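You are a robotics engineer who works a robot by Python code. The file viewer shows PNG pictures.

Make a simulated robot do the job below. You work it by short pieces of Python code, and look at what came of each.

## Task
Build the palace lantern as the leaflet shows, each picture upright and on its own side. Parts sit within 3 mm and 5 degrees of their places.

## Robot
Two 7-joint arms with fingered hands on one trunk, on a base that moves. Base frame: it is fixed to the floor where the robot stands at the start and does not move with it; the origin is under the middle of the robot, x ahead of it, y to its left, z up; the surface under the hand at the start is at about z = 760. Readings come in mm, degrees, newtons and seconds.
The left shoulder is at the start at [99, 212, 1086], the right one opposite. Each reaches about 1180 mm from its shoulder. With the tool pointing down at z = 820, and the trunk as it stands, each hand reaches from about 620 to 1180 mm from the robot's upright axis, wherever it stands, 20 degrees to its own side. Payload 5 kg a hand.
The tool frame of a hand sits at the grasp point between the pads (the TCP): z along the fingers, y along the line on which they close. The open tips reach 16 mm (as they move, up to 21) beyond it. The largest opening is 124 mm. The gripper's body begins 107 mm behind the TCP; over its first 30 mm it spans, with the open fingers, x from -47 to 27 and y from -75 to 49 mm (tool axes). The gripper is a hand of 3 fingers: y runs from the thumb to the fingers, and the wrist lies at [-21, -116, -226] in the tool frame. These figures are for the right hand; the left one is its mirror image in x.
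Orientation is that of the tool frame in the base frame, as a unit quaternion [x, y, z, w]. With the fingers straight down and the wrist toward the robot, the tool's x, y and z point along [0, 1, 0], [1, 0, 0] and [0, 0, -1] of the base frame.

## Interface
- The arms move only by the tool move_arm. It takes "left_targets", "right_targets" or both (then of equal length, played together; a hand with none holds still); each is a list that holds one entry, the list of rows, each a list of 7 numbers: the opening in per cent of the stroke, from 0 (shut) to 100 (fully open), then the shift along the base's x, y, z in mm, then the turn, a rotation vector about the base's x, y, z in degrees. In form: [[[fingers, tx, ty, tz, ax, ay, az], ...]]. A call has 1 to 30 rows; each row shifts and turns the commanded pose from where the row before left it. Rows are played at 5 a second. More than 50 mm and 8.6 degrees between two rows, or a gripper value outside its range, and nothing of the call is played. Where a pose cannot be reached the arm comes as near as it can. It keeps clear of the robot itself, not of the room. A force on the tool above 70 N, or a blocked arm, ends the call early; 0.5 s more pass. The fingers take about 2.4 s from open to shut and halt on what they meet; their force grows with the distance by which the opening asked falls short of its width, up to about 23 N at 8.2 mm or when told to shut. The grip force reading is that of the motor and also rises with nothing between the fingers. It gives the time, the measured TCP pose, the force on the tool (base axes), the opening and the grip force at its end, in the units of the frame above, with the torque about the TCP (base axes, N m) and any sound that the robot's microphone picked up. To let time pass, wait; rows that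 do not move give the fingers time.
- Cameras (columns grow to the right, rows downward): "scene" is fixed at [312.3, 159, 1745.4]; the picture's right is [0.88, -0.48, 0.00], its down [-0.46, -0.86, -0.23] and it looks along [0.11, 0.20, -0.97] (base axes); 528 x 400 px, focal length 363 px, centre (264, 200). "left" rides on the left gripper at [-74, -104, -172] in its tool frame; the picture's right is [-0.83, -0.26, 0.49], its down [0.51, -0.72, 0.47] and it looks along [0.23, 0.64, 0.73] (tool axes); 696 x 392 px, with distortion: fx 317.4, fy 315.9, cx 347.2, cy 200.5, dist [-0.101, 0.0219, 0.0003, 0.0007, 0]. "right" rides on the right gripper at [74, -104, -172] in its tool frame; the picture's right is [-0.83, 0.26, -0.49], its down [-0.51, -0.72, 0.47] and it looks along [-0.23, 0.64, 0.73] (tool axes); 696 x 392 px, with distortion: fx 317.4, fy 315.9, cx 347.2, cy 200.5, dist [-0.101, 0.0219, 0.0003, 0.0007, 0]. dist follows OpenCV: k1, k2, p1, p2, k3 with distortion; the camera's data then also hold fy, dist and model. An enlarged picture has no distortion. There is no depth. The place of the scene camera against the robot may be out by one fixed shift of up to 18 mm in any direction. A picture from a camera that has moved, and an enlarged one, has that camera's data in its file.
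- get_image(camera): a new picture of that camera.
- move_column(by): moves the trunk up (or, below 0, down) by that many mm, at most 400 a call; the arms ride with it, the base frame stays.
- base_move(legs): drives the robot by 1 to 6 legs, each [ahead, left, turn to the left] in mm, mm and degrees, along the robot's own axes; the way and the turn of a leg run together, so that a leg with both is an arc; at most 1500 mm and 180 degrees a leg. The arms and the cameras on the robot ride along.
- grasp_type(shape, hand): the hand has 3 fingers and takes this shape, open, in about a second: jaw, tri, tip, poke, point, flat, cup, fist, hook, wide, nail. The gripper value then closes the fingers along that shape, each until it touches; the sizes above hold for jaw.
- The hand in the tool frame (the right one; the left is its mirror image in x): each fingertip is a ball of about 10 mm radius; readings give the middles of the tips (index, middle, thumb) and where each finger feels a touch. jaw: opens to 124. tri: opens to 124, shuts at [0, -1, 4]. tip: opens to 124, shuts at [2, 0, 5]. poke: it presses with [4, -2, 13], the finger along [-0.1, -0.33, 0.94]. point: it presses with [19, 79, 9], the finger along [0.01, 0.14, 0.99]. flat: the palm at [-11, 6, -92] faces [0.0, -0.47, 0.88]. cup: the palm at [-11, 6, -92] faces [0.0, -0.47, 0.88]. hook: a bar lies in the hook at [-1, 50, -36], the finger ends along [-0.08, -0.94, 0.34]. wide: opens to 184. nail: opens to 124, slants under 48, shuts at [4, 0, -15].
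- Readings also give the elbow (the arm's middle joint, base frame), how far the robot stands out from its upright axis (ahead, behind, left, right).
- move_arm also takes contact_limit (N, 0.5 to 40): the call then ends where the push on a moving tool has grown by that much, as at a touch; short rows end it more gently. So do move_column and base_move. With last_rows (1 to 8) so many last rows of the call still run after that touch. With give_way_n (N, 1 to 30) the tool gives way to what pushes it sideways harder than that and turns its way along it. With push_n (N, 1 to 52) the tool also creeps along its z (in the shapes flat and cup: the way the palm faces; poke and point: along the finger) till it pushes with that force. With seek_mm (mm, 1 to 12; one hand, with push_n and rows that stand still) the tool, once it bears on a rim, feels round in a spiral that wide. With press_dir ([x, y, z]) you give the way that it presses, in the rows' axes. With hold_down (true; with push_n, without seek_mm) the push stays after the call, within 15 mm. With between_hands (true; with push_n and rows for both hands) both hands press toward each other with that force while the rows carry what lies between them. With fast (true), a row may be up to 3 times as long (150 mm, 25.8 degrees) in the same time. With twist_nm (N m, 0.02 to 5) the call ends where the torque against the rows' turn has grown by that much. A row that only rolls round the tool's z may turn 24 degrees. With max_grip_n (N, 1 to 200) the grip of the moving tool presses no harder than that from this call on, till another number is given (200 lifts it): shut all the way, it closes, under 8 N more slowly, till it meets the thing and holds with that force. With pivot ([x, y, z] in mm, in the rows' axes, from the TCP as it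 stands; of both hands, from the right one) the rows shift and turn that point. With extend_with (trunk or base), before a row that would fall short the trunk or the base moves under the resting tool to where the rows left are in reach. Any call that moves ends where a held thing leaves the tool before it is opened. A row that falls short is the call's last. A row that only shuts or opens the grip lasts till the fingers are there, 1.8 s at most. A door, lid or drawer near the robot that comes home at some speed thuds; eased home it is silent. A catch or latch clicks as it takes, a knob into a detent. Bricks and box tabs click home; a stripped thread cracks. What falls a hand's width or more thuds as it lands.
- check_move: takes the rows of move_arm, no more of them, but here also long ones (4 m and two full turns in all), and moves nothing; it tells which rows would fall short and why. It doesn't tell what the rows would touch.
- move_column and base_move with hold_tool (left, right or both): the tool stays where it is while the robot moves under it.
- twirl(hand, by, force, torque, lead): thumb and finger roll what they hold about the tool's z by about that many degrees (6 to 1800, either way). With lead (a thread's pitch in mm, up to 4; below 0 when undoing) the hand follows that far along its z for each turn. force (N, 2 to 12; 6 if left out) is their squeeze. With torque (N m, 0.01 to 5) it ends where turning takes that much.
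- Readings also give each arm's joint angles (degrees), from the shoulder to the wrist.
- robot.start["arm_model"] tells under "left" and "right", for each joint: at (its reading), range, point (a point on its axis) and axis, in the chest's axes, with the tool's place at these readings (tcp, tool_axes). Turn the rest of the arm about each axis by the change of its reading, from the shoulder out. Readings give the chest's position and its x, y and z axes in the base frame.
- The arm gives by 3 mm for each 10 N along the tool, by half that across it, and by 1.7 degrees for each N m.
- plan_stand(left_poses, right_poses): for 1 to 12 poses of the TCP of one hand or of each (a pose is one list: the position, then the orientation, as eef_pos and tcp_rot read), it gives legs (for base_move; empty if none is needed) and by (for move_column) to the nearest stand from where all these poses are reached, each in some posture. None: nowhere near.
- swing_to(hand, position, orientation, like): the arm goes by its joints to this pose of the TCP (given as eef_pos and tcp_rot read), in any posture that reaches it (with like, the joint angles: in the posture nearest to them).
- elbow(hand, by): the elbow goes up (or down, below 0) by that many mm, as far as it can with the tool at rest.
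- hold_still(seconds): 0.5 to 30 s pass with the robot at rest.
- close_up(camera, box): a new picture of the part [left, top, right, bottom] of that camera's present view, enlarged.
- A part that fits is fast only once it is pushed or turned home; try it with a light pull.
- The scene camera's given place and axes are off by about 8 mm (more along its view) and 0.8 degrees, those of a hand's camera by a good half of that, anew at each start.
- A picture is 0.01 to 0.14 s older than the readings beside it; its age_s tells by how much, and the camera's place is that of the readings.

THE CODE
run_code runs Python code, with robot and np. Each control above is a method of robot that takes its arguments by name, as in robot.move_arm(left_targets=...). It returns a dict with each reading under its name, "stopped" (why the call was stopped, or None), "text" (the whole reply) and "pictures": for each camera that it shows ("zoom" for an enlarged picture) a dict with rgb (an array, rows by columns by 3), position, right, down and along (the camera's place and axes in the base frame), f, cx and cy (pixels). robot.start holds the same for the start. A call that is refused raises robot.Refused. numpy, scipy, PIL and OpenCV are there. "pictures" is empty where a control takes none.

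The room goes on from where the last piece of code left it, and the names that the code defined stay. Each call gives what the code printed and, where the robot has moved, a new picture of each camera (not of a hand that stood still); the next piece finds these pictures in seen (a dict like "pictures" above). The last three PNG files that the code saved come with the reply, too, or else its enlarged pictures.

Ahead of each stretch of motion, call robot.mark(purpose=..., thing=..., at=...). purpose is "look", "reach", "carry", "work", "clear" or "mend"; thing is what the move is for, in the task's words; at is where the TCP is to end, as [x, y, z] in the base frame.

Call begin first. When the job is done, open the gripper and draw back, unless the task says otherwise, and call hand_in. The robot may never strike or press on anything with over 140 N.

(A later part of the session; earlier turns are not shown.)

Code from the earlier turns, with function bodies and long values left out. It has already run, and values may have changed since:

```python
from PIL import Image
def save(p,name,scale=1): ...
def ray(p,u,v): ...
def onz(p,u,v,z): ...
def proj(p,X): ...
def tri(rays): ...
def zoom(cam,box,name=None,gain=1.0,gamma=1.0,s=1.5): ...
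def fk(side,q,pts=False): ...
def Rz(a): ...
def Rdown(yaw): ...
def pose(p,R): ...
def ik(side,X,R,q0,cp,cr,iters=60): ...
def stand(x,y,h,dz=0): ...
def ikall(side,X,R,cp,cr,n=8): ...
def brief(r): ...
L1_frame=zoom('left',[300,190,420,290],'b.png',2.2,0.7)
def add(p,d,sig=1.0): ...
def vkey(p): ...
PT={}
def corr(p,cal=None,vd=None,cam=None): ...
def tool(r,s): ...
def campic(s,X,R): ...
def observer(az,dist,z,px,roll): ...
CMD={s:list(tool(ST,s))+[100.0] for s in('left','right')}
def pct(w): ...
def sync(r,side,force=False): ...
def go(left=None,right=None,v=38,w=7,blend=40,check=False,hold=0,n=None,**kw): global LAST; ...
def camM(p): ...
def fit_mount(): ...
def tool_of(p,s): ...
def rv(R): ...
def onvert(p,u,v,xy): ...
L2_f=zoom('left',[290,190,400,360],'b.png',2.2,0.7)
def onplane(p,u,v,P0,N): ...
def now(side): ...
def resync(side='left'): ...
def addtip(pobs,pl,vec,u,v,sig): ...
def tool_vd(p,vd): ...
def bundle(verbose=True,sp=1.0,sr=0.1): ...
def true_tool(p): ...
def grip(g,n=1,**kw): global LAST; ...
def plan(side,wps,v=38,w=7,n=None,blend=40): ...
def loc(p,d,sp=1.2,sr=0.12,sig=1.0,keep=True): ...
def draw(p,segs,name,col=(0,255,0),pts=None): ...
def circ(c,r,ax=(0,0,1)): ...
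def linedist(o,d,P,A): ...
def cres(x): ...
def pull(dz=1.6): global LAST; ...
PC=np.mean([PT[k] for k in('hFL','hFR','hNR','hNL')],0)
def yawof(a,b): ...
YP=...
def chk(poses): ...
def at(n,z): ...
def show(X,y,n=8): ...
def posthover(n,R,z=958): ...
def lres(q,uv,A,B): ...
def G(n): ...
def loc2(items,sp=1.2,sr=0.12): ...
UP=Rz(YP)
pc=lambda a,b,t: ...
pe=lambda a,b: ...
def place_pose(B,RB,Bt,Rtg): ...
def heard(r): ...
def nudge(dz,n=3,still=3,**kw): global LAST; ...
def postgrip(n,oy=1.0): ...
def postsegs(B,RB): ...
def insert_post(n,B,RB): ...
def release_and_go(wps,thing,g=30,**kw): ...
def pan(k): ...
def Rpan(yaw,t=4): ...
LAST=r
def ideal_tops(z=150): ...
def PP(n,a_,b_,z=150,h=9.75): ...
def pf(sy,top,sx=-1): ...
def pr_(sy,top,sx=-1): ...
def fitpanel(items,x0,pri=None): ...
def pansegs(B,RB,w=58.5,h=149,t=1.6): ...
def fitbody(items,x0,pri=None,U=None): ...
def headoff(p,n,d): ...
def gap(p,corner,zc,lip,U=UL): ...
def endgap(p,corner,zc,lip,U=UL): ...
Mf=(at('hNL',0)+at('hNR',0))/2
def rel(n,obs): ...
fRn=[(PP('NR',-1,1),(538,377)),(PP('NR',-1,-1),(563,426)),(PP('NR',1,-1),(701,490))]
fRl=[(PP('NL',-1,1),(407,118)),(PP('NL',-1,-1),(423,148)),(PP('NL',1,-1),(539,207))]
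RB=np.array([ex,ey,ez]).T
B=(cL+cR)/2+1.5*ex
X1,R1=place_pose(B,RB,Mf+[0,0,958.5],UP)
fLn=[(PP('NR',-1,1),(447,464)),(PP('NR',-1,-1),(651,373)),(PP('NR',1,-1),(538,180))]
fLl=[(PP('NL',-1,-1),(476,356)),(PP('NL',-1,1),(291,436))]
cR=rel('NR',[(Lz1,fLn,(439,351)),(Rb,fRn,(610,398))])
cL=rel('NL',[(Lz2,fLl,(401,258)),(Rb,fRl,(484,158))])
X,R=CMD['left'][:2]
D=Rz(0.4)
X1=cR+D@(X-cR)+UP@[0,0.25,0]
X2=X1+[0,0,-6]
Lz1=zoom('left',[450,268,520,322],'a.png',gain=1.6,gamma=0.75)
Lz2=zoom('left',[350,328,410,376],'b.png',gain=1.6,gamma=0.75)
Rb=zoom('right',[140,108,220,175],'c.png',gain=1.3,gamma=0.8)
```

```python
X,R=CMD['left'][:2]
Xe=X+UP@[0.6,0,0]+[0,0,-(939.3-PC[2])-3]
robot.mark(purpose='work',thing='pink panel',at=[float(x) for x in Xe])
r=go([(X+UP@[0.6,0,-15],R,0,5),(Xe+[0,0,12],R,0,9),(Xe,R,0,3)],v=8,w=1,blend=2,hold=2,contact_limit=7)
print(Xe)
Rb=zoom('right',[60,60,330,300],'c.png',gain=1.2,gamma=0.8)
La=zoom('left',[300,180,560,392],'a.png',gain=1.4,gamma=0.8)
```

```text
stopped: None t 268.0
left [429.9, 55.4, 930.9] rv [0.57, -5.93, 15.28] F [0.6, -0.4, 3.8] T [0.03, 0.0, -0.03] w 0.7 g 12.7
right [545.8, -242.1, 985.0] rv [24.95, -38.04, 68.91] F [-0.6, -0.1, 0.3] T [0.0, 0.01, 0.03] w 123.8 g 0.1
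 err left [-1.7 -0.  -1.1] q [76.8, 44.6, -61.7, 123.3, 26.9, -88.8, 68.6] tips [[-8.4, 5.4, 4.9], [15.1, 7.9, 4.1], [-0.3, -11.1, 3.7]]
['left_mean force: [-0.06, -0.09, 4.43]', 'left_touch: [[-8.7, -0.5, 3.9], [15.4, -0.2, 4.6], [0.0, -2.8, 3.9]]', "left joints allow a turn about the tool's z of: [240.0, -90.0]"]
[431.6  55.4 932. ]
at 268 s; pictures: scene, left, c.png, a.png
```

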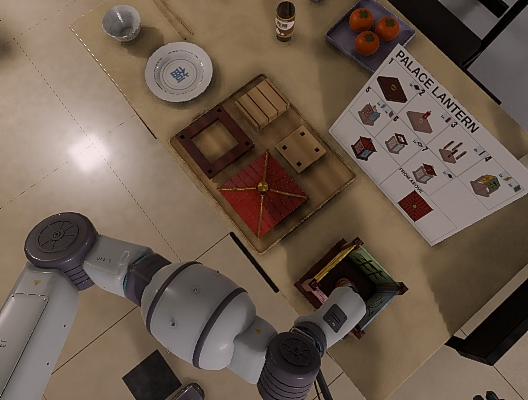

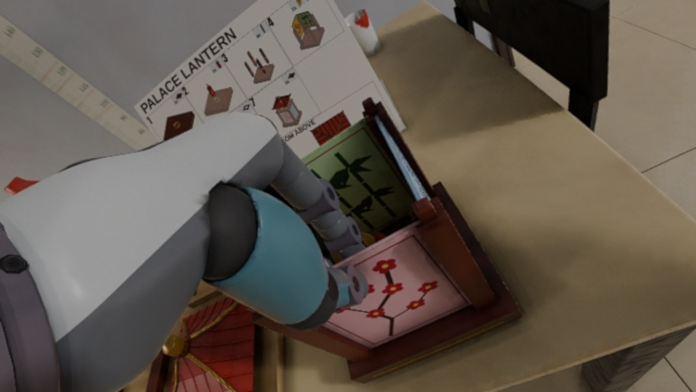

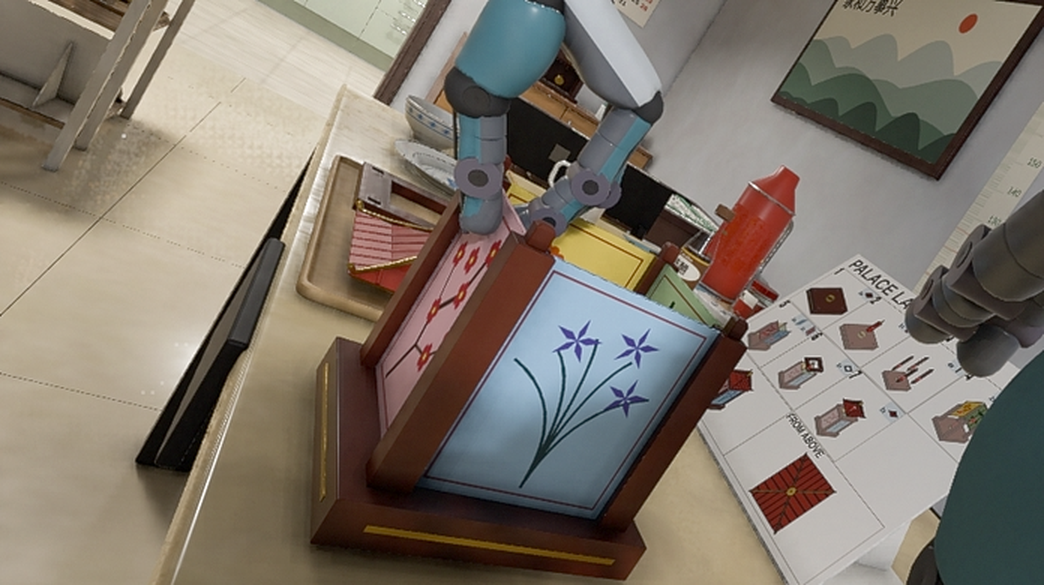

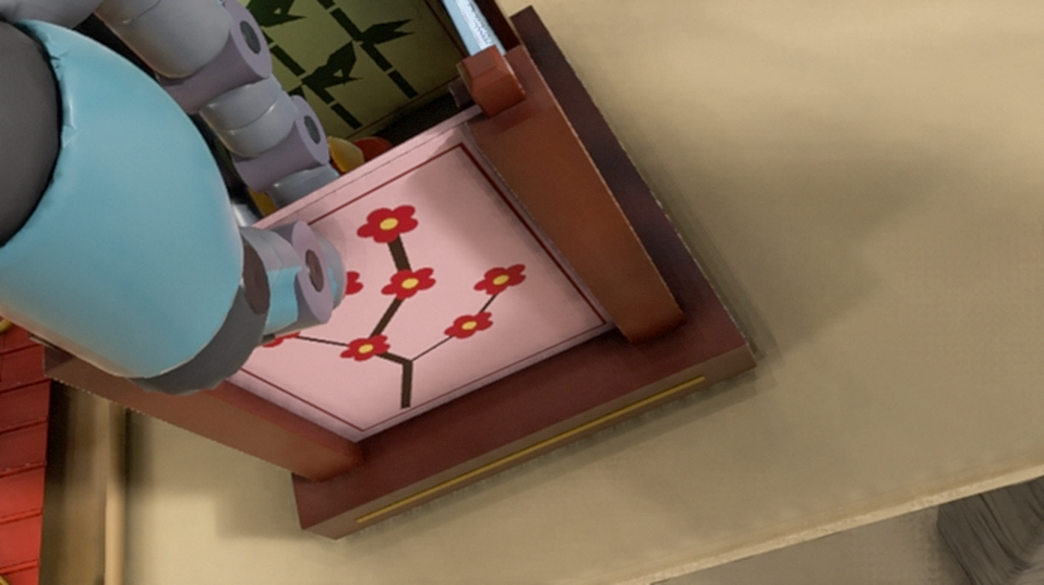

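```python
Sf=zoom('scene',[160,85,290,200],'a.png',gain=1.5,gamma=0.8,s=2)
Sr=zoom('scene',[205,140,325,250],'b.png',gain=1.5,gamma=0.8,s=2)
print({k:PT[k].round(1) for k in PT if k[0] in 'frp'})
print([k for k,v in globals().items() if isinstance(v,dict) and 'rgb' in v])
```

```text
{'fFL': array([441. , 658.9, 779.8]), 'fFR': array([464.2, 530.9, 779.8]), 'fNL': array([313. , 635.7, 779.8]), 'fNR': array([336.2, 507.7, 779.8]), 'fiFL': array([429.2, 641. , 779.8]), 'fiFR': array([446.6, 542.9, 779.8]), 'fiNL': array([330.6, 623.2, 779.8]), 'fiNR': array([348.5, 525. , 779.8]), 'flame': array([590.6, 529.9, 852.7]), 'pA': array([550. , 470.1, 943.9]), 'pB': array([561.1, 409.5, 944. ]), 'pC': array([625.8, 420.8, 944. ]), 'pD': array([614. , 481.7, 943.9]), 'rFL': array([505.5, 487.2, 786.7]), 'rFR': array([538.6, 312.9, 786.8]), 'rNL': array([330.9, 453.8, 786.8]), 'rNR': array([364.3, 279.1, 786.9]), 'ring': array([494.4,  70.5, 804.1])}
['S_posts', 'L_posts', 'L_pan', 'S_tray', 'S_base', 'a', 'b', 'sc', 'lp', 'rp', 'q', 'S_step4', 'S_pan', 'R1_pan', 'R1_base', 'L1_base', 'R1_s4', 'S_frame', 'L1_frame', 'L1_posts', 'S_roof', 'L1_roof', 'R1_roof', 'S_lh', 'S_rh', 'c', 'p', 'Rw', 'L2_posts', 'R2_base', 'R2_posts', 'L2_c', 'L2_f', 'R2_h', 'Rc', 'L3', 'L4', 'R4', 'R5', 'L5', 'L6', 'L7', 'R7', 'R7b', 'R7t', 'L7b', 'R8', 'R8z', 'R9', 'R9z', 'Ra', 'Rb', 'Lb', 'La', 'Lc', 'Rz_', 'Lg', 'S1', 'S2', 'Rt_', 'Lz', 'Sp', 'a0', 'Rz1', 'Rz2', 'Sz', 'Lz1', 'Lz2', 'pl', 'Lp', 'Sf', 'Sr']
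at 268 s; pictures: a.png, b.png
```

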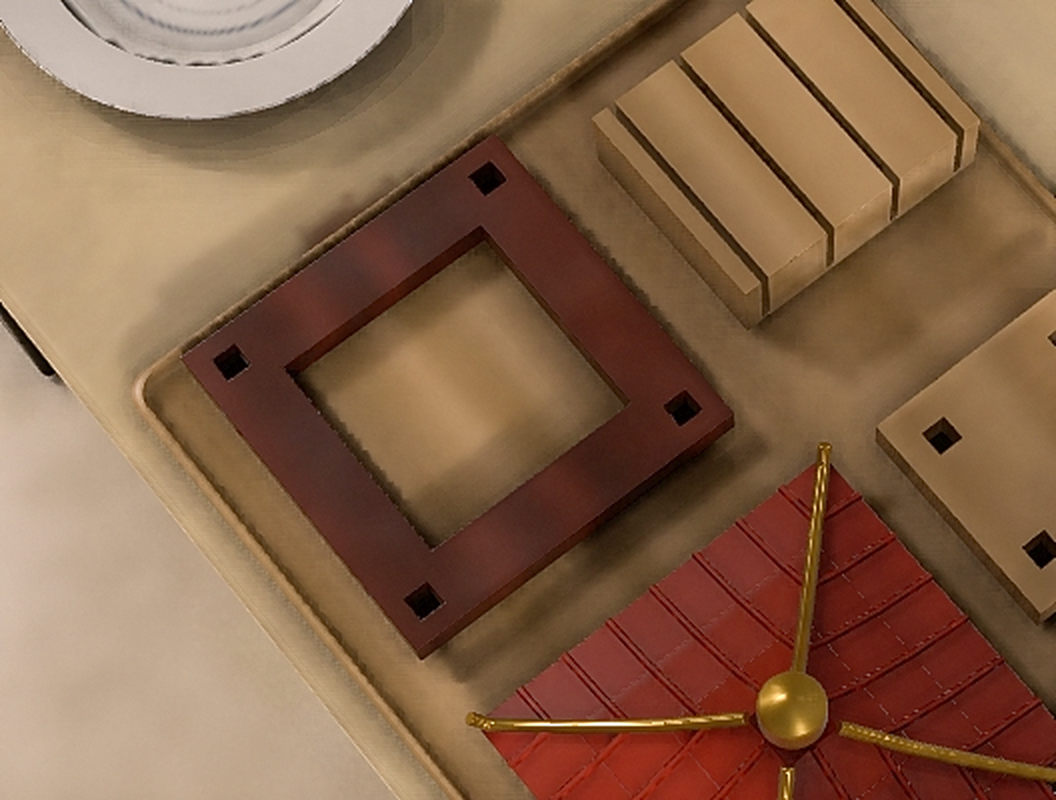

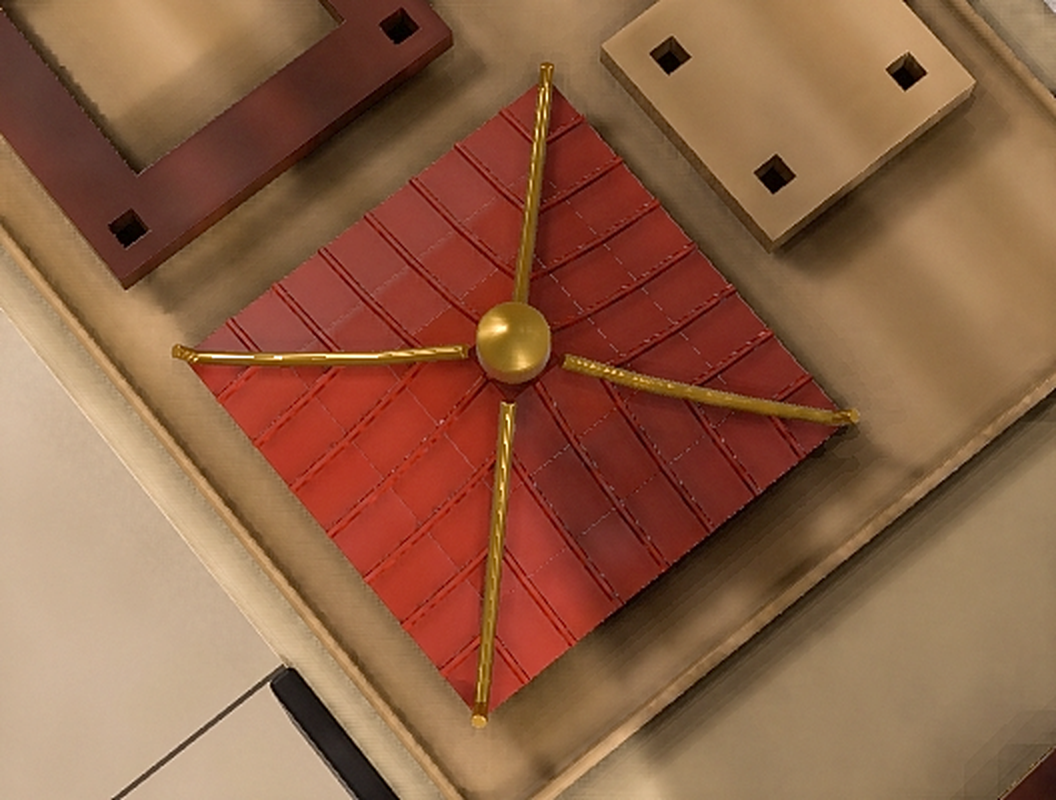

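```python
FC=np.mean([PT['f'+k] for k in('FL','FR','NL','NR')],0); YF=10.3; UF=Rz(YF)
loc2([(Sf,'fFL',(486,176)),(Sf,'fFR',(682,407)),(Sf,'fNL',(231,361)),(Sf,'fNR',(423,599)),(Sf,'fiFL',(485,225)),(Sf,'fiFR',(630,403)),(Sf,'fiNL',(286,370)),(Sf,'fiNR',(432,550))],sp=3,sr=0.3)
for nm,uv,z in [('oNL',(181,357),779.8),('oNR',(420,651),779.8),('oFR',(733,414),779.8),('oFL',(497,133),779.8),('rimtop',(255,535),777),('rimtop',(360,665),777),('rimin',(262,530),777),('rack',(752,327),767.5),('roofedge',(650,590),775)]:
    print(nm,(UF.T@(onz(corr(Sf),*uv,z)-FC)).round(1))
Rf=zoom('right',[128,128,178,172],'c.png',gain=1.4,gamma=0.8)
Image.fromarray(L1_frame['rgb']).save('a.png')
Image.fromarray(L2_f['rgb']).save('b.png')
```

```text
loc scene [0.34, -0.4, 1.01, -0.02, 0.02, 0.01] res [2.1, 1.2, 0.6, 0.2, 0.7, 0.6, 0.5, 1.2, -2.9, -0.1, -0.1, -0.8, -1.7, -2.5, -0.1, -0.4]
oNL [-79.9  79.6  -0. ]
oNR [-78.7 -81.   -0. ]
oFR [ 79.  -80.1  -0. ]
oFL [80.1 78.7 -0. ]
rimtop [-101.     0.1   -2.8]
rimtop [-100.4  -69.8   -2.8]
rimin [-97.6   0.1  -2.8]
rack [111.6 -50.9 -12.3]
roofedge [   8.  -116.4   -4.8]
at 268 s; pictures: c.png, a.png, b.png
```

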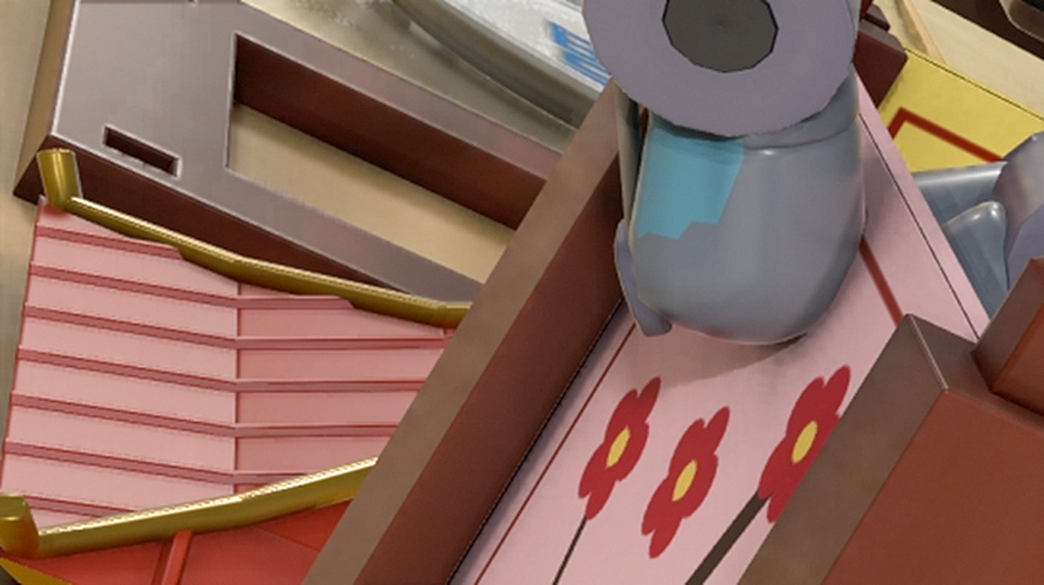

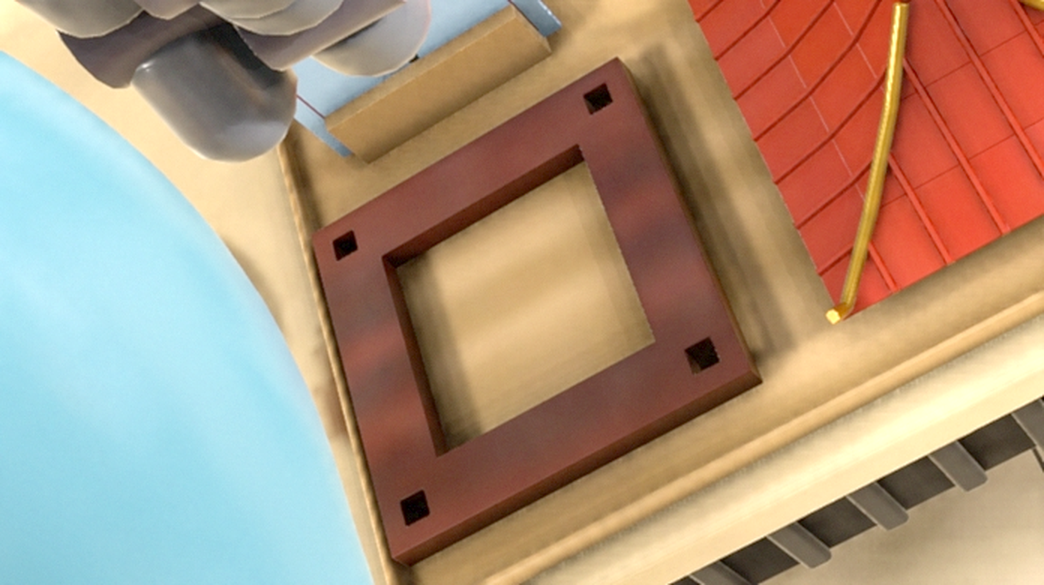

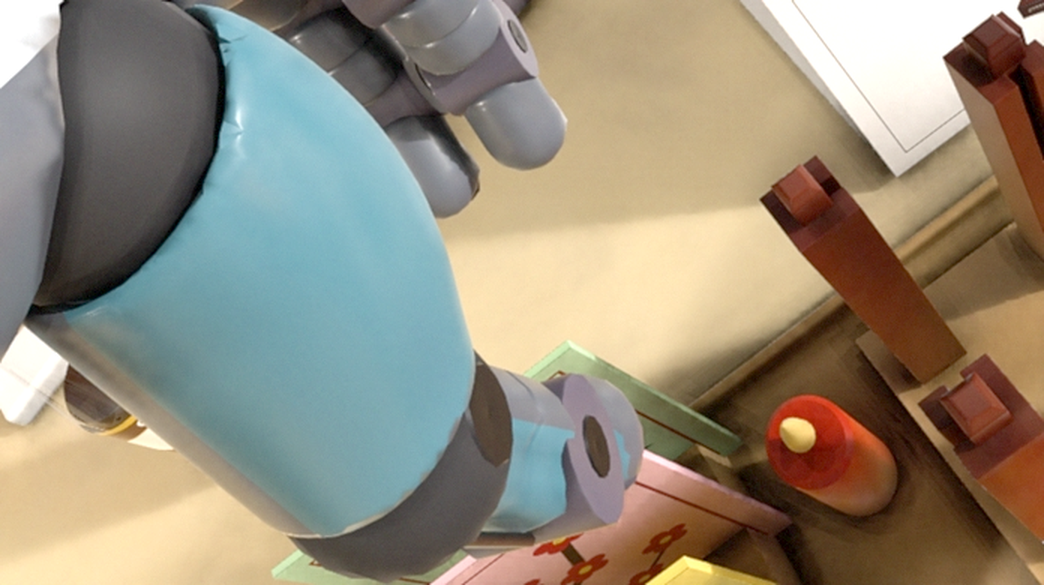

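```python
P0=FC+UF@[-79.5,-80,0]
def zat(p,uv,P):
    o,d=ray(corr(p),*uv); t=((P-o)[:2]@d[:2])/(d[:2]@d[:2]); X=o+t*d; return X[2],np.linalg.norm((X-P)[:2])
print(zat(Rf,(50,136),P0),zat(Rf,(13,192),P0))
P1=FC+UF@[50,-50,0]; print(zat(L1_frame,(579,145),P1),zat(L1_frame,(583,163),P1))
P1=FC+UF@[50,50,0]; print(zat(L1_frame,(383,256),P1),zat(L1_frame,(396,268),P1))
P1=FC+UF@[-80,-80,0]; print(zat(L1_frame,(751,362),P1),zat(L1_frame,(762,381),P1))
for uv in [(600,537),(700,478),(850,392),(1000,310)]:
    print([ (UF.T@(onz(corr(L1_frame),*uv,z)-FC)).round(1) for z in (772,775,778,781)])
for z in (772,775,778,781): print((UF.T@(onz(corr(Sf),255,535,z)-FC)).round(1))
Rt_=zoom('right',[112,130,172,200],'c.png',gain=1.3,gamma=0.8)
```

```text
(np.float64(778.6248059663278), np.float64(1.1632873718631045)) (np.float64(765.773039159815), np.float64(1.6241124145056893))
(np.float64(778.6354166689149), np.float64(0.35271123900036244)) (np.float64(768.2076960083757), np.float64(4.535797552051183))
(np.float64(778.6990660282149), np.float64(0.6714103085663911)) (np.float64(767.0097211146706), np.float64(0.046523532468710764))
(np.float64(784.2161690181839), np.float64(2.2175474098650048)) (np.float64(769.0811747433346), np.float64(0.09095307980126033))
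[array([-107.6,   -1.2,   -7.8]), array([-109. ,   -2.2,   -4.8]), array([-110.5,   -3.2,   -1.8]), array([-111.9,   -4.3,    1.2])]
[array([-104.7,  -45.1,   -7.8]), array([-106.2,  -45.9,   -4.8]), array([-107.7,  -46.7,   -1.8]), array([-109.1,  -47.5,    1.2])]
[array([-101.5, -108.5,   -7.8]), array([-102.9, -109. ,   -4.8]), array([-104.4, -109.5,   -1.8]), array([-105.9, -110. ,    1.2])]
[array([ -99.7, -168.8,   -7.8]), array([-101.2, -168.9,   -4.8]), array([-102.7, -169.1,   -1.8]), array([-104.2, -169.3,    1.2])]
[-100.8    2.3   -7.8]
[-100.9    1.    -4.8]
[-101.    -0.3   -1.8]
[-101.2   -1.6    1.2]
at 268 s; pictures: c.png
```

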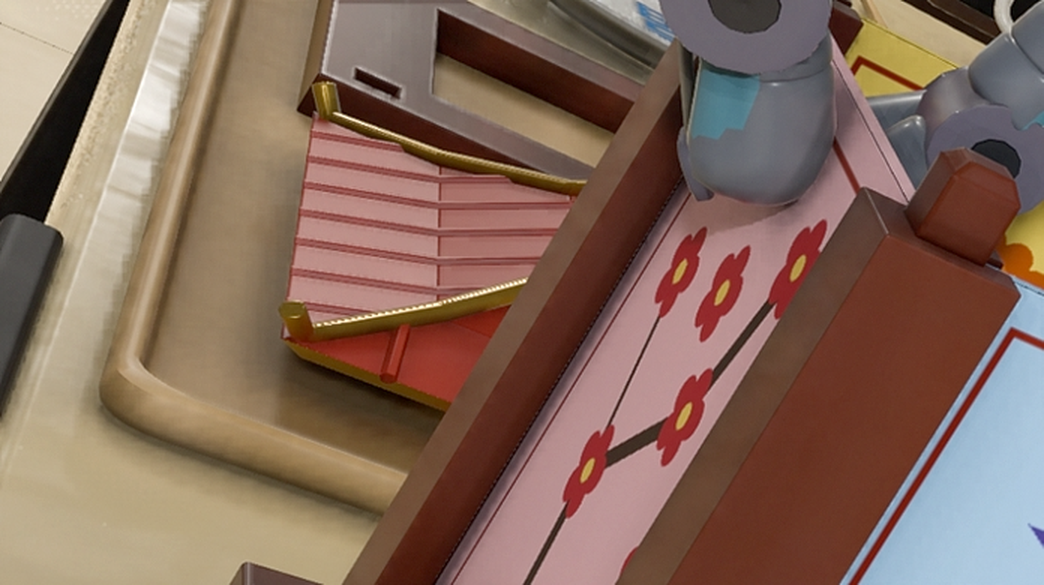

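```python
Rg=Rpan(YF+90,4.4)
barC=FC+UF@[0,-65,0]
Xg=np.array([barC[0],barC[1],767.5+10.2])-Rg@[0,-0.8,4.2]
Xh=Xg+[0,0,40]
X,R=CMD['left'][:2]
W=[(X+[0,0,62],R,pct(18),22),(X+[0,130,85],Rz(20)@R,pct(26)),(Xh+[5,-50,120],Rz(-10)@Rg,pct(40)),(Xh+[0,0,40],Rg,pct(40),30),(Xh,Rg,pct(40),15)]
print(Xg,Xh)
go(W,v=42,w=7.5,blend=25,check=True)
chk([(Xh+[0,0,100],Rg),(Xg,Rg),(Xg+[0,0,200],Rg),(Mf+[0,0,985],Rpan(YP,4.4)),(Mf+[0,0,950],Rpan(YP,4.4))])
```

```text
[400.1 519.8 781.9] [400.1 519.8 821.9]
22 every row is in reach
left fingertips at the last pose, as now bent (base frame): [[407.0, 527.0, 815.0], [383.0, 525.0, 816.0], [402.0, 509.0, 816.0]]
every row is in reach
left fingertips at the last pose, as now bent (base frame): [[439.0, 47.0, 943.0], [436.0, 70.0, 944.0], [421.0, 51.0, 944.0]]
at 268 s; pictures: scene
```

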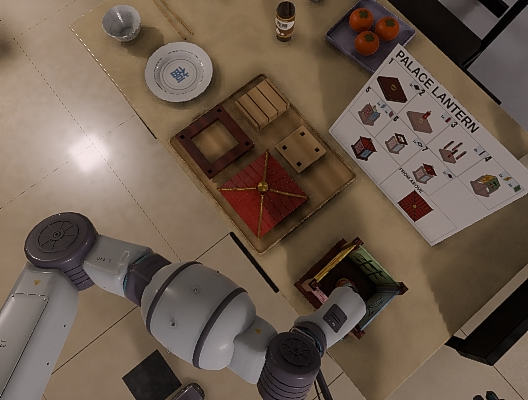

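```python
X,R=CMD['left'][:2]
robot.mark(purpose='clear',thing='pink panel',at=[float(x) for x in X+[0,0,62]])
r=go([(X+[0,0,2.5],R,pct(18))],n=2,hold=1)
robot.mark(purpose='reach',thing='top frame',at=[float(x) for x in Xg])
r=go(W,v=42,w=7.5,blend=25,hold=1)
La=zoom('left',[280,170,600,392],'a.png',gain=1.3,gamma=0.8)
Rb=zoom('right',[110,80,250,200],'c.png',gain=1.2,gamma=0.8)
```

```text
stopped: None t 269.1
left [430.1, 55.1, 931.2] rv [0.73, -5.77, 15.44] F [0.2, 0.3, 0.1] T [0.02, 0.02, 0.0] w 15.3 g 0.1
right [546.0, -242.0, 985.1] rv [24.95, -38.04, 68.91] F [-0.3, 0.5, 0.3] T [0.01, -0.01, 0.01] w 123.8 g 0.1
 err left [-1.5 -0.3 -3.3] q [76.8, 44.5, -61.7, 123.3, 27.0, -88.9, 68.6] tips [[-9.5, 14.8, 4.7], [15.1, 16.3, 5.2], [0.0, -19.0, 3.2]]
["left joints allow a turn about the tool's z of: [240.0, -90.0]"]
stopped: None t 273.9
left [400.1, 518.7, 820.0] rv [3.98, -3.24, 100.39] F [0.0, -1.0, -0.5] T [0.0, 0.03, -0.01] w 37.2 g 0.0
right [546.0, -241.9, 985.0] rv [24.95, -38.04, 68.91] F [0.2, 0.4, -0.3] T [-0.01, 0.04, -0.03] w 123.8 g 0.0
 err left [-0.  -1.1 -1.9] q [69.8, 53.1, -50.0, 83.2, 25.5, -101.9, 106.4] tips [[-6.9, 28.7, 5.6], [15.8, 29.2, 4.4], [0.3, -29.9, 4.1]]
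["left joints allow a turn about the tool's z of: [250.0, -80.0]"]
at 274 s; pictures: scene, left, a.png, c.png
```

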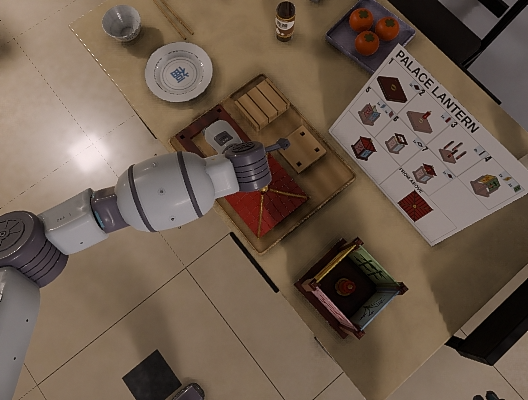

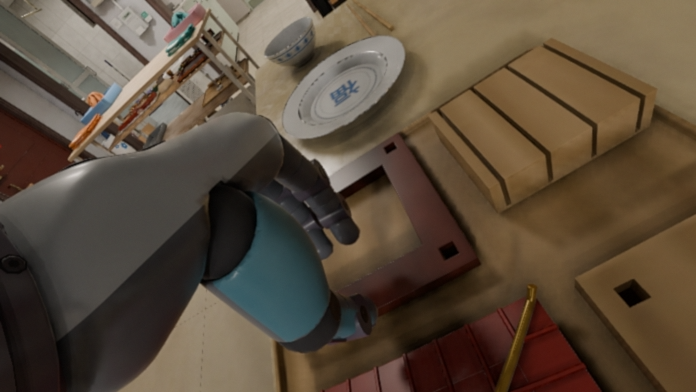

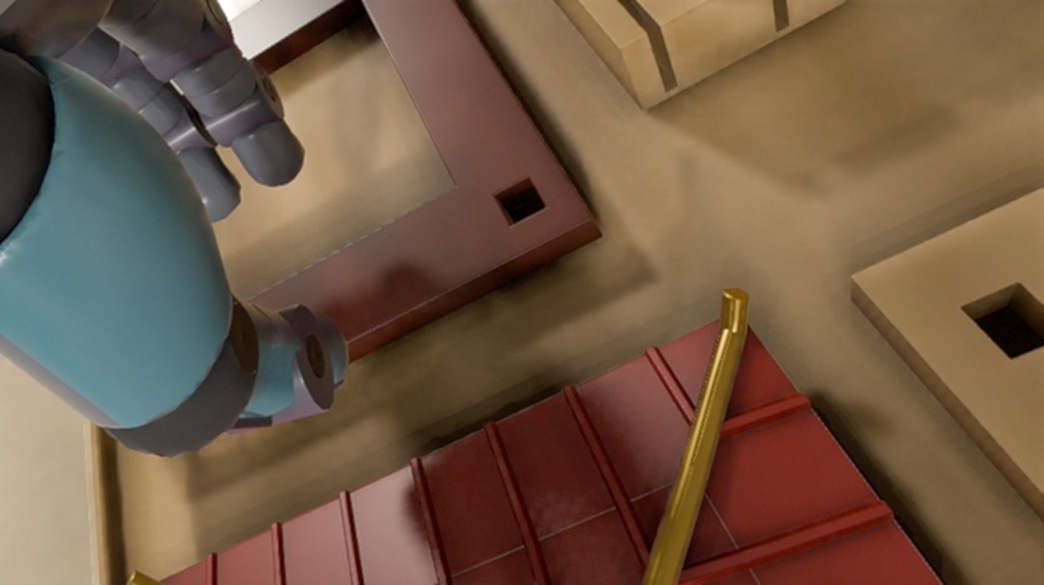

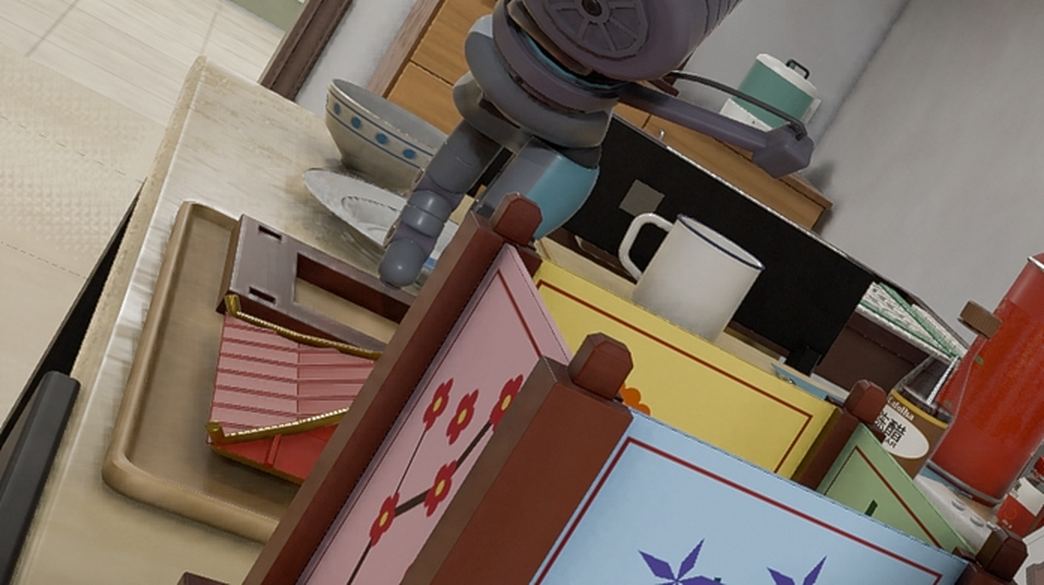

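```python
Lf=zoom('left',[330,120,500,300],'a.png',gain=1.4,gamma=0.8,s=2)
St=zoom('scene',[290,228,415,345],'b.png',gain=1.6,gamma=0.75,s=2)
Xt,Rt=true_tool(La); print(Xt)
for nm,uv in [('hole',(520,202)),('inner',(455,185)),('outer',(595,219)),('inedge',(252,298)),('outedge',(352,339))]:
    P=onz(corr(La),*uv,779.6); print(nm,(UF.T@(P-FC)).round(1),(UF.T@(P-Xt)).round(1))
tips=np.array(LAST['left_fingertips']); print([(UF.T@(Xt+Rt@t-FC)).round(1) for t in tips])
print(onvert(La,602,235,onz(corr(La),595,219,779.6)))
```

```text
[402.  520.2 820. ]
hole [ 65.1 -66.5  -0.2] [ 63.2  -2.1 -40.4]
inner [ 50.4 -51.1  -0.2] [ 48.5  13.4 -40.4]
outer [ 80.4 -81.5  -0.2] [ 78.5 -17.1 -40.4]
inedge [-26.7 -52.1  -0.2] [-28.7  12.4 -40.4]
outedge [  2.5 -80.7  -0.2] [  0.5 -16.2 -40.4]
[array([  8.7, -35.4,  36.9]), array([-14. , -35. ,  38.1]), array([  1.7, -93.9,  33.8])]
(array([481.8, 517.4, 768.8]), np.float64(0.5))
at 274 s; pictures: a.png, b.png
```

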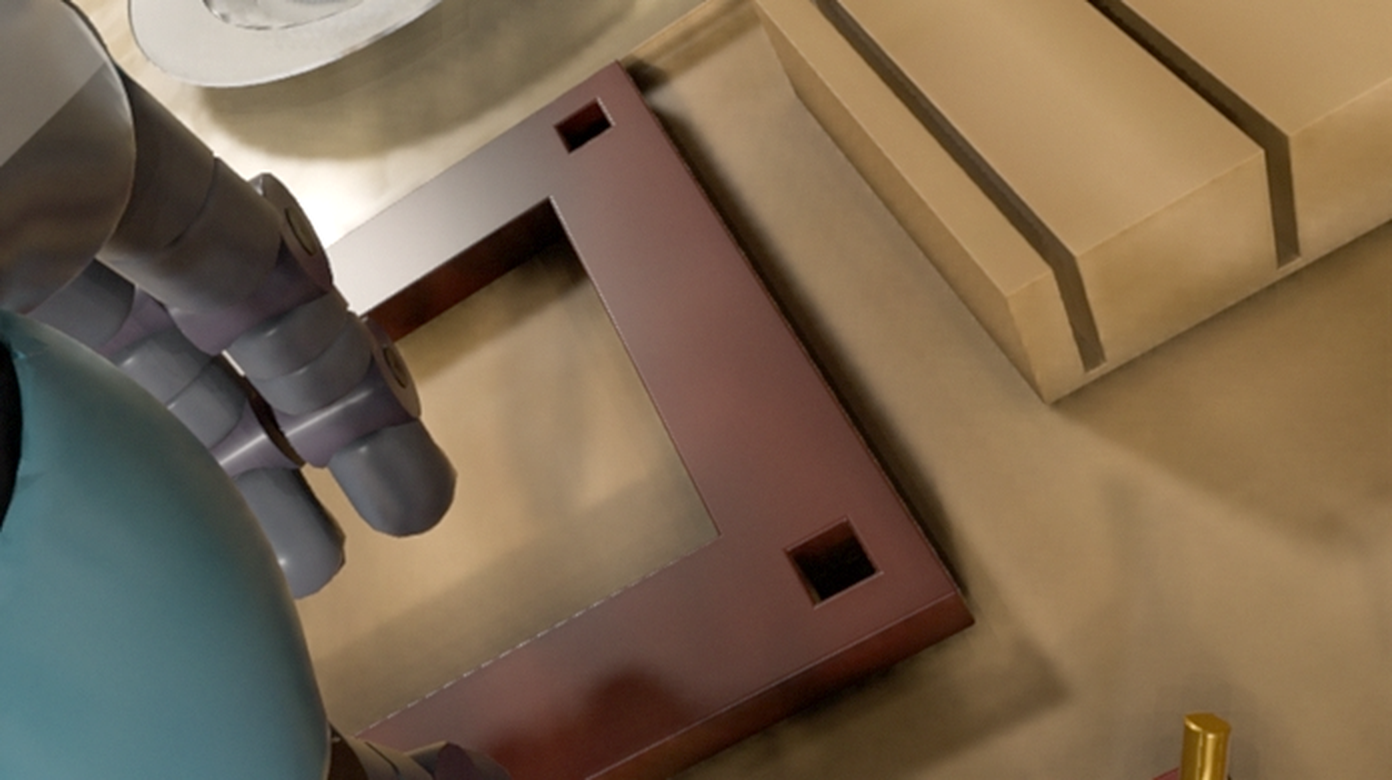

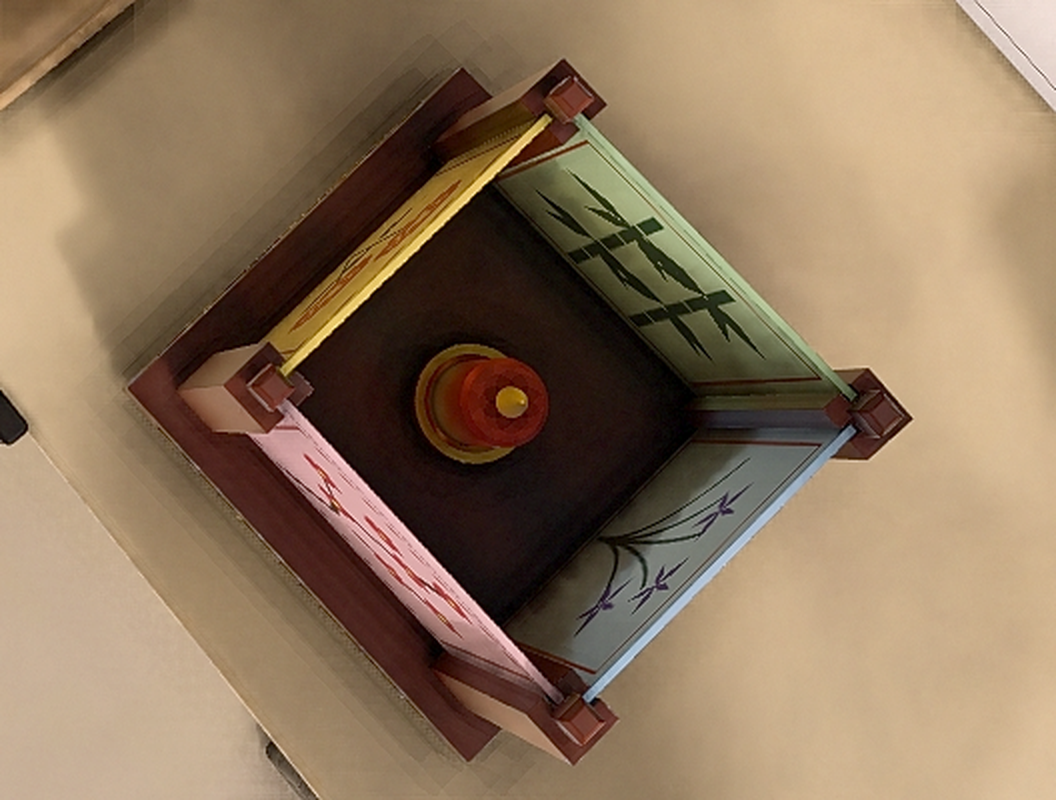

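```python
TT={n:onz(corr(St),*uv,954.6) for n,uv in dict(FL=(572,96),FR=(880,412),NR=(581,722),NL=(273,386)).items()}
for n in TT: print(n,(UP.T@(TT[n]-at('h'+n,954.6))).round(2))
Rg=Rpan(YF+90,1.5)
Xg=Xg+UF@[-1,-1.5,0]
r=go([(Xg+[0,0,12],Rg,pct(40),9),(Xg+[0,0,-4],Rg,pct(40),2.5)],v=8,w=1.2,blend=2,contact_limit=3)
print(LAST.get('left_touch'))
La=zoom('left',[300,200,480,350],'a.png',gain=1.4,gamma=0.8)
```

```text
FL [ 0.8 -0.2  0. ]
FR [0.5 0.2 0. ]
NR [-0.2 -0.6  0. ]
NL [ 0.3 -0.4  0. ]
stopped: stopped in row 11 (left hand): the force on the tool changed by as much as was asked; the commanded pose now lies on the row's line, as far along as the tool got t 276.8
left [399.0, 518.9, 782.0] rv [1.2, -1.2, 100.32] F [0.0, 0.2, 0.1] T [-0.01, 0.0, 0.03] w 38.8 g 0.0
right [546.1, -241.8, 984.9] rv [24.95, -38.04, 68.91] F [1.6, 0.0, 0.5] T [0.0, 0.0, 0.01] w 123.8 g 0.0
 err left [0. 0. 0.] q [67.3, 52.2, -48.6, 80.8, 26.5, -98.1, 106.7] tips [[-6.9, 28.7, 5.6], [15.8, 29.2, 4.4], [-0.6, -31.1, 4.5]]
['left_touch: [-, -, [-5.1, -35.2, 16.7]]', "left joints allow a turn about the tool's z of: [240.0, -90.0]", "stopped in row 11 (left hand): the force on the tool changed by as much as was asked; the commanded pose now lies on the row's line, as far along as the tool got"]
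[None, None, [-5.1, -35.2, 16.7]]
at 277 s; pictures: scene, left, a.png
```

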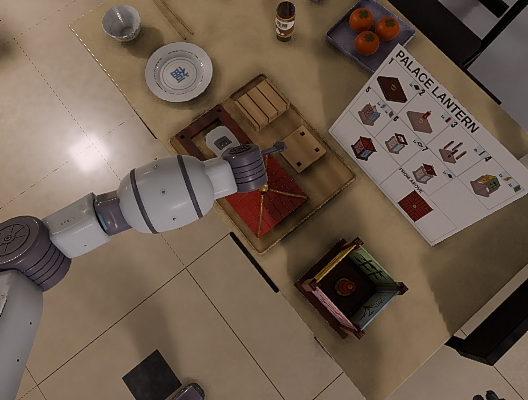

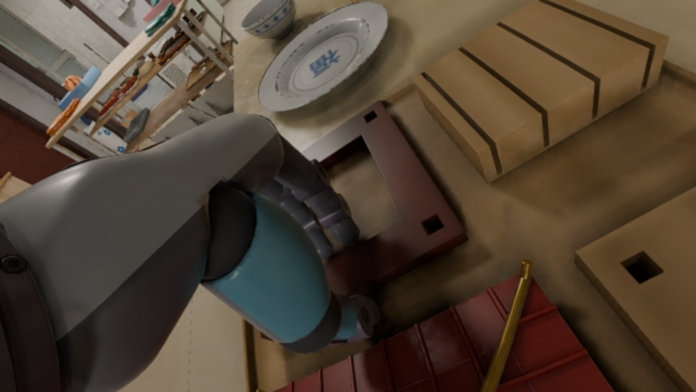

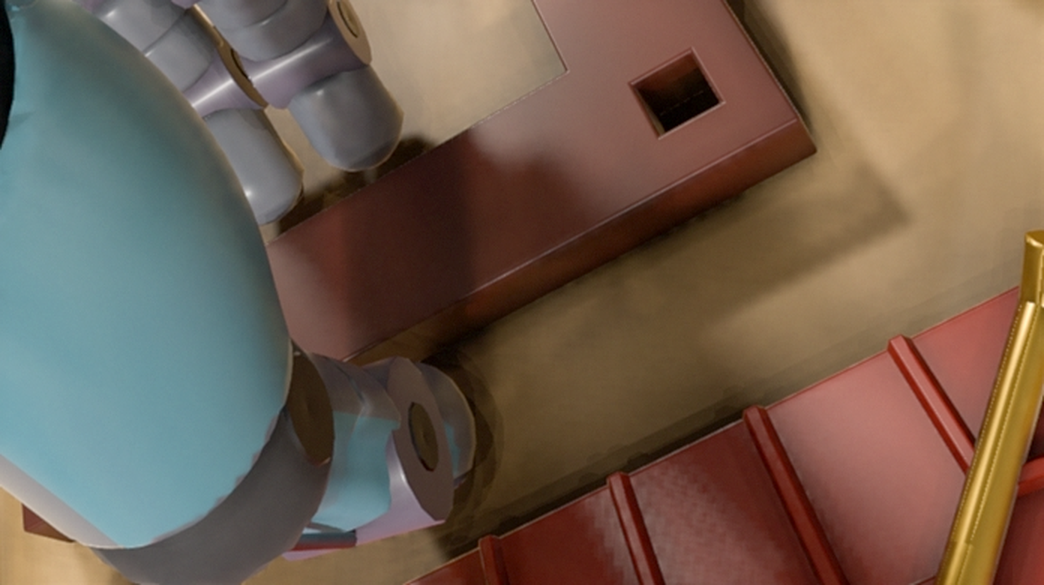

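```python
X,R=CMD['left'][:2]
loc2([(La,FC+UF@[50,-50,-0.2],(567,71)),(La,FC+UF@[80,-80,-0.2],(799,117)),(La,FC+UF@[65,-65,-0.2],(676,93))])
print(true_tool(La)[0],X, onvert(La,816,151,FC+UF@[80,-80,0]))
Pn=X+R@[0,-35.2,16.7]
D=Rpan(YF+90,-2.5)@Rpan(YF+90,1.5).T
X1=Pn+D@(X-Pn)+[0,0,-0.5]
print(X1-X)
r=go([(X1,D@R,pct(40))],v=1,w=1,n=5,hold=2,contact_limit=4)
print(LAST.get('left_touch'))
La=zoom('left',[300,200,480,350],'a.png',gain=1.4,gamma=0.8)
```

```text
loc left [1.37, -0.34, 2.7, 0.04, -0.01, -0.02] res [-1.0, -0.2, 1.5, 0.5, -0.5, -0.4]
[401. 519. 785.] [399.  518.9 782. ] (array([481.3, 518.9, 766.9]), np.float64(0.4))
[-0.2  1.1 -3. ]
stopped: stopped in row 6 (left hand): the force on the tool changed by as much as was asked; the commanded pose now lies on the row's line, as far along as the tool got t 278.5
left [398.8, 518.8, 782.1] rv [-1.85, 0.55, 100.43] F [0.6, 1.0, 1.6] T [0.06, 0.0, -0.02] w 39.0 g 0.0
right [545.9, -242.2, 985.0] rv [24.95, -38.04, 68.91] F [-0.6, -0.3, 0.2] T [-0.01, -0.02, -0.01] w 123.8 g 0.0
 err left [0. 0. 0.] q [66.5, 52.7, -46.9, 80.7, 28.9, -96.6, 105.9] tips [[-6.9, 28.7, 5.6], [15.8, 29.2, 4.4], [-0.6, -31.1, 4.5]]
['left_touch: [[-13.9, 30.4, 15.9], [10.9, 26.9, 15.8], -]', "left joints allow a turn about the tool's z of: [200.0, -90.0]", "stopped in row 6 (left hand): the force on the tool changed by as much as was asked; the commanded pose now lies on the row's line, as far along as the tool got"]
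[[-13.9, 30.4, 15.9], [10.9, 26.9, 15.8], None]
at 279 s; pictures: scene, a.png
```

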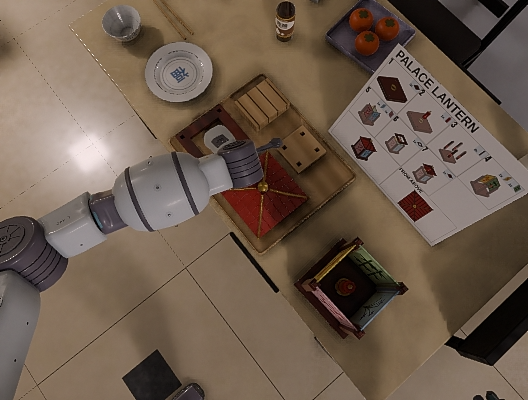

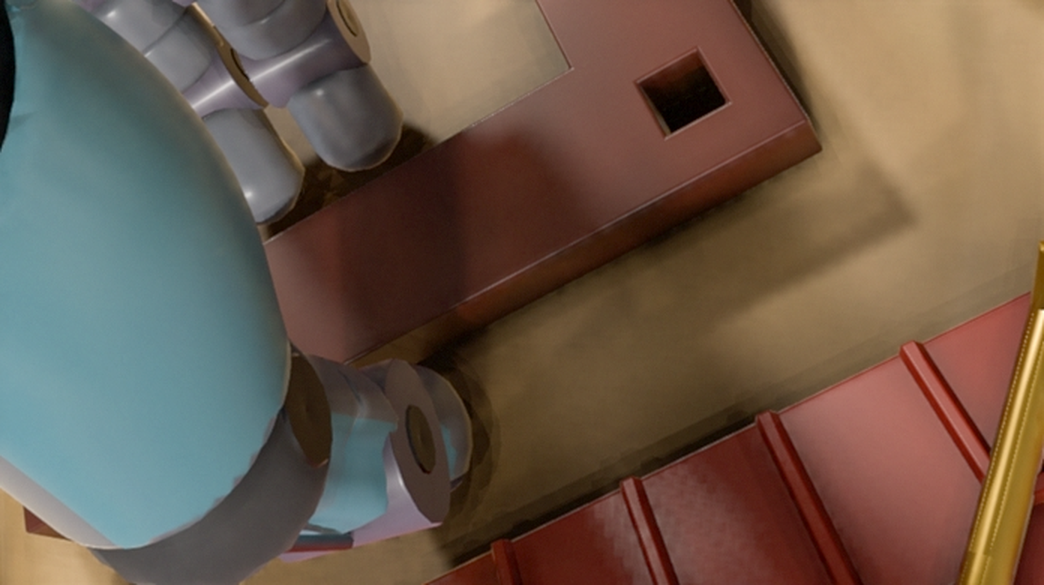

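```python
X,R=CMD['left'][:2]
D=Rpan(YF+90,0.7)@Rpan(YF+90,0).T
Pn=X+R@[0,28,16]
r=go([(Pn+D@(X-Pn)+[0,0,-0.3],D@R,pct(34))],n=1)
r=grip(0,n=4,max_grip_n=20)
La=zoom('left',[300,200,480,350],'a.png',gain=1.4,gamma=0.8)
Lf=zoom('left',[330,90,500,280],'b.png',gain=1.4,gamma=0.8,s=2)
```

```text
stopped: None t 279.2
left [397.2, 519.9, 780.6] rv [-1.11, 0.55, 100.32] F [-1.2, -0.3, 1.0] T [0.06, -0.02, 0.05] w 34.3 g 0.1
right [546.0, -242.0, 984.9] rv [24.95, -38.04, 68.91] F [-0.1, -0.4, 0.6] T [-0.02, -0.02, 0.01] w 123.8 g 0.0
 err left [-1.6  1.3 -0.9] q [66.7, 52.5, -47.2, 80.5, 28.6, -97.0, 105.8] tips [[-9.2, 24.8, 4.3], [15.0, 25.9, 3.8], [-0.6, -22.4, 2.4]]
['left_touch: [[-9.8, 19.3, 7.4], [16.0, 16.2, 4.4], [-1.3, -12.9, 1.5]]', "left joints allow a turn about the tool's z of: [210.0, -90.0]"]
stopped: None t 280.3
left [398.5, 519.0, 781.4] rv [-1.2, 0.65, 100.32] F [0.2, 0.6, 1.5] T [0.0, -0.02, 0.01] w 27.6 g 20.4
right [546.0, -242.1, 985.0] rv [24.95, -38.04, 68.91] F [0.7, 0.5, 0.2] T [0.02, 0.03, -0.01] w 123.8 g 0.0
['left_fingertips: [[-8.3, 24.0, 5.4], [15.8, 24.4, 5.1], [-0.4, -20.3, 3.0]]', 'left_touch: [[-9.0, 17.4, 5.3], [14.7, 16.3, 5.1], [-0.9, -13.1, 2.6]]', 'right_fingertips: [[8.5, 71.4, 4.3], [-15.8, 72.4, 5.2], [-0.2, -71.9, 1.8]]']
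at 280 s; pictures: scene, left, a.png, b.png
```

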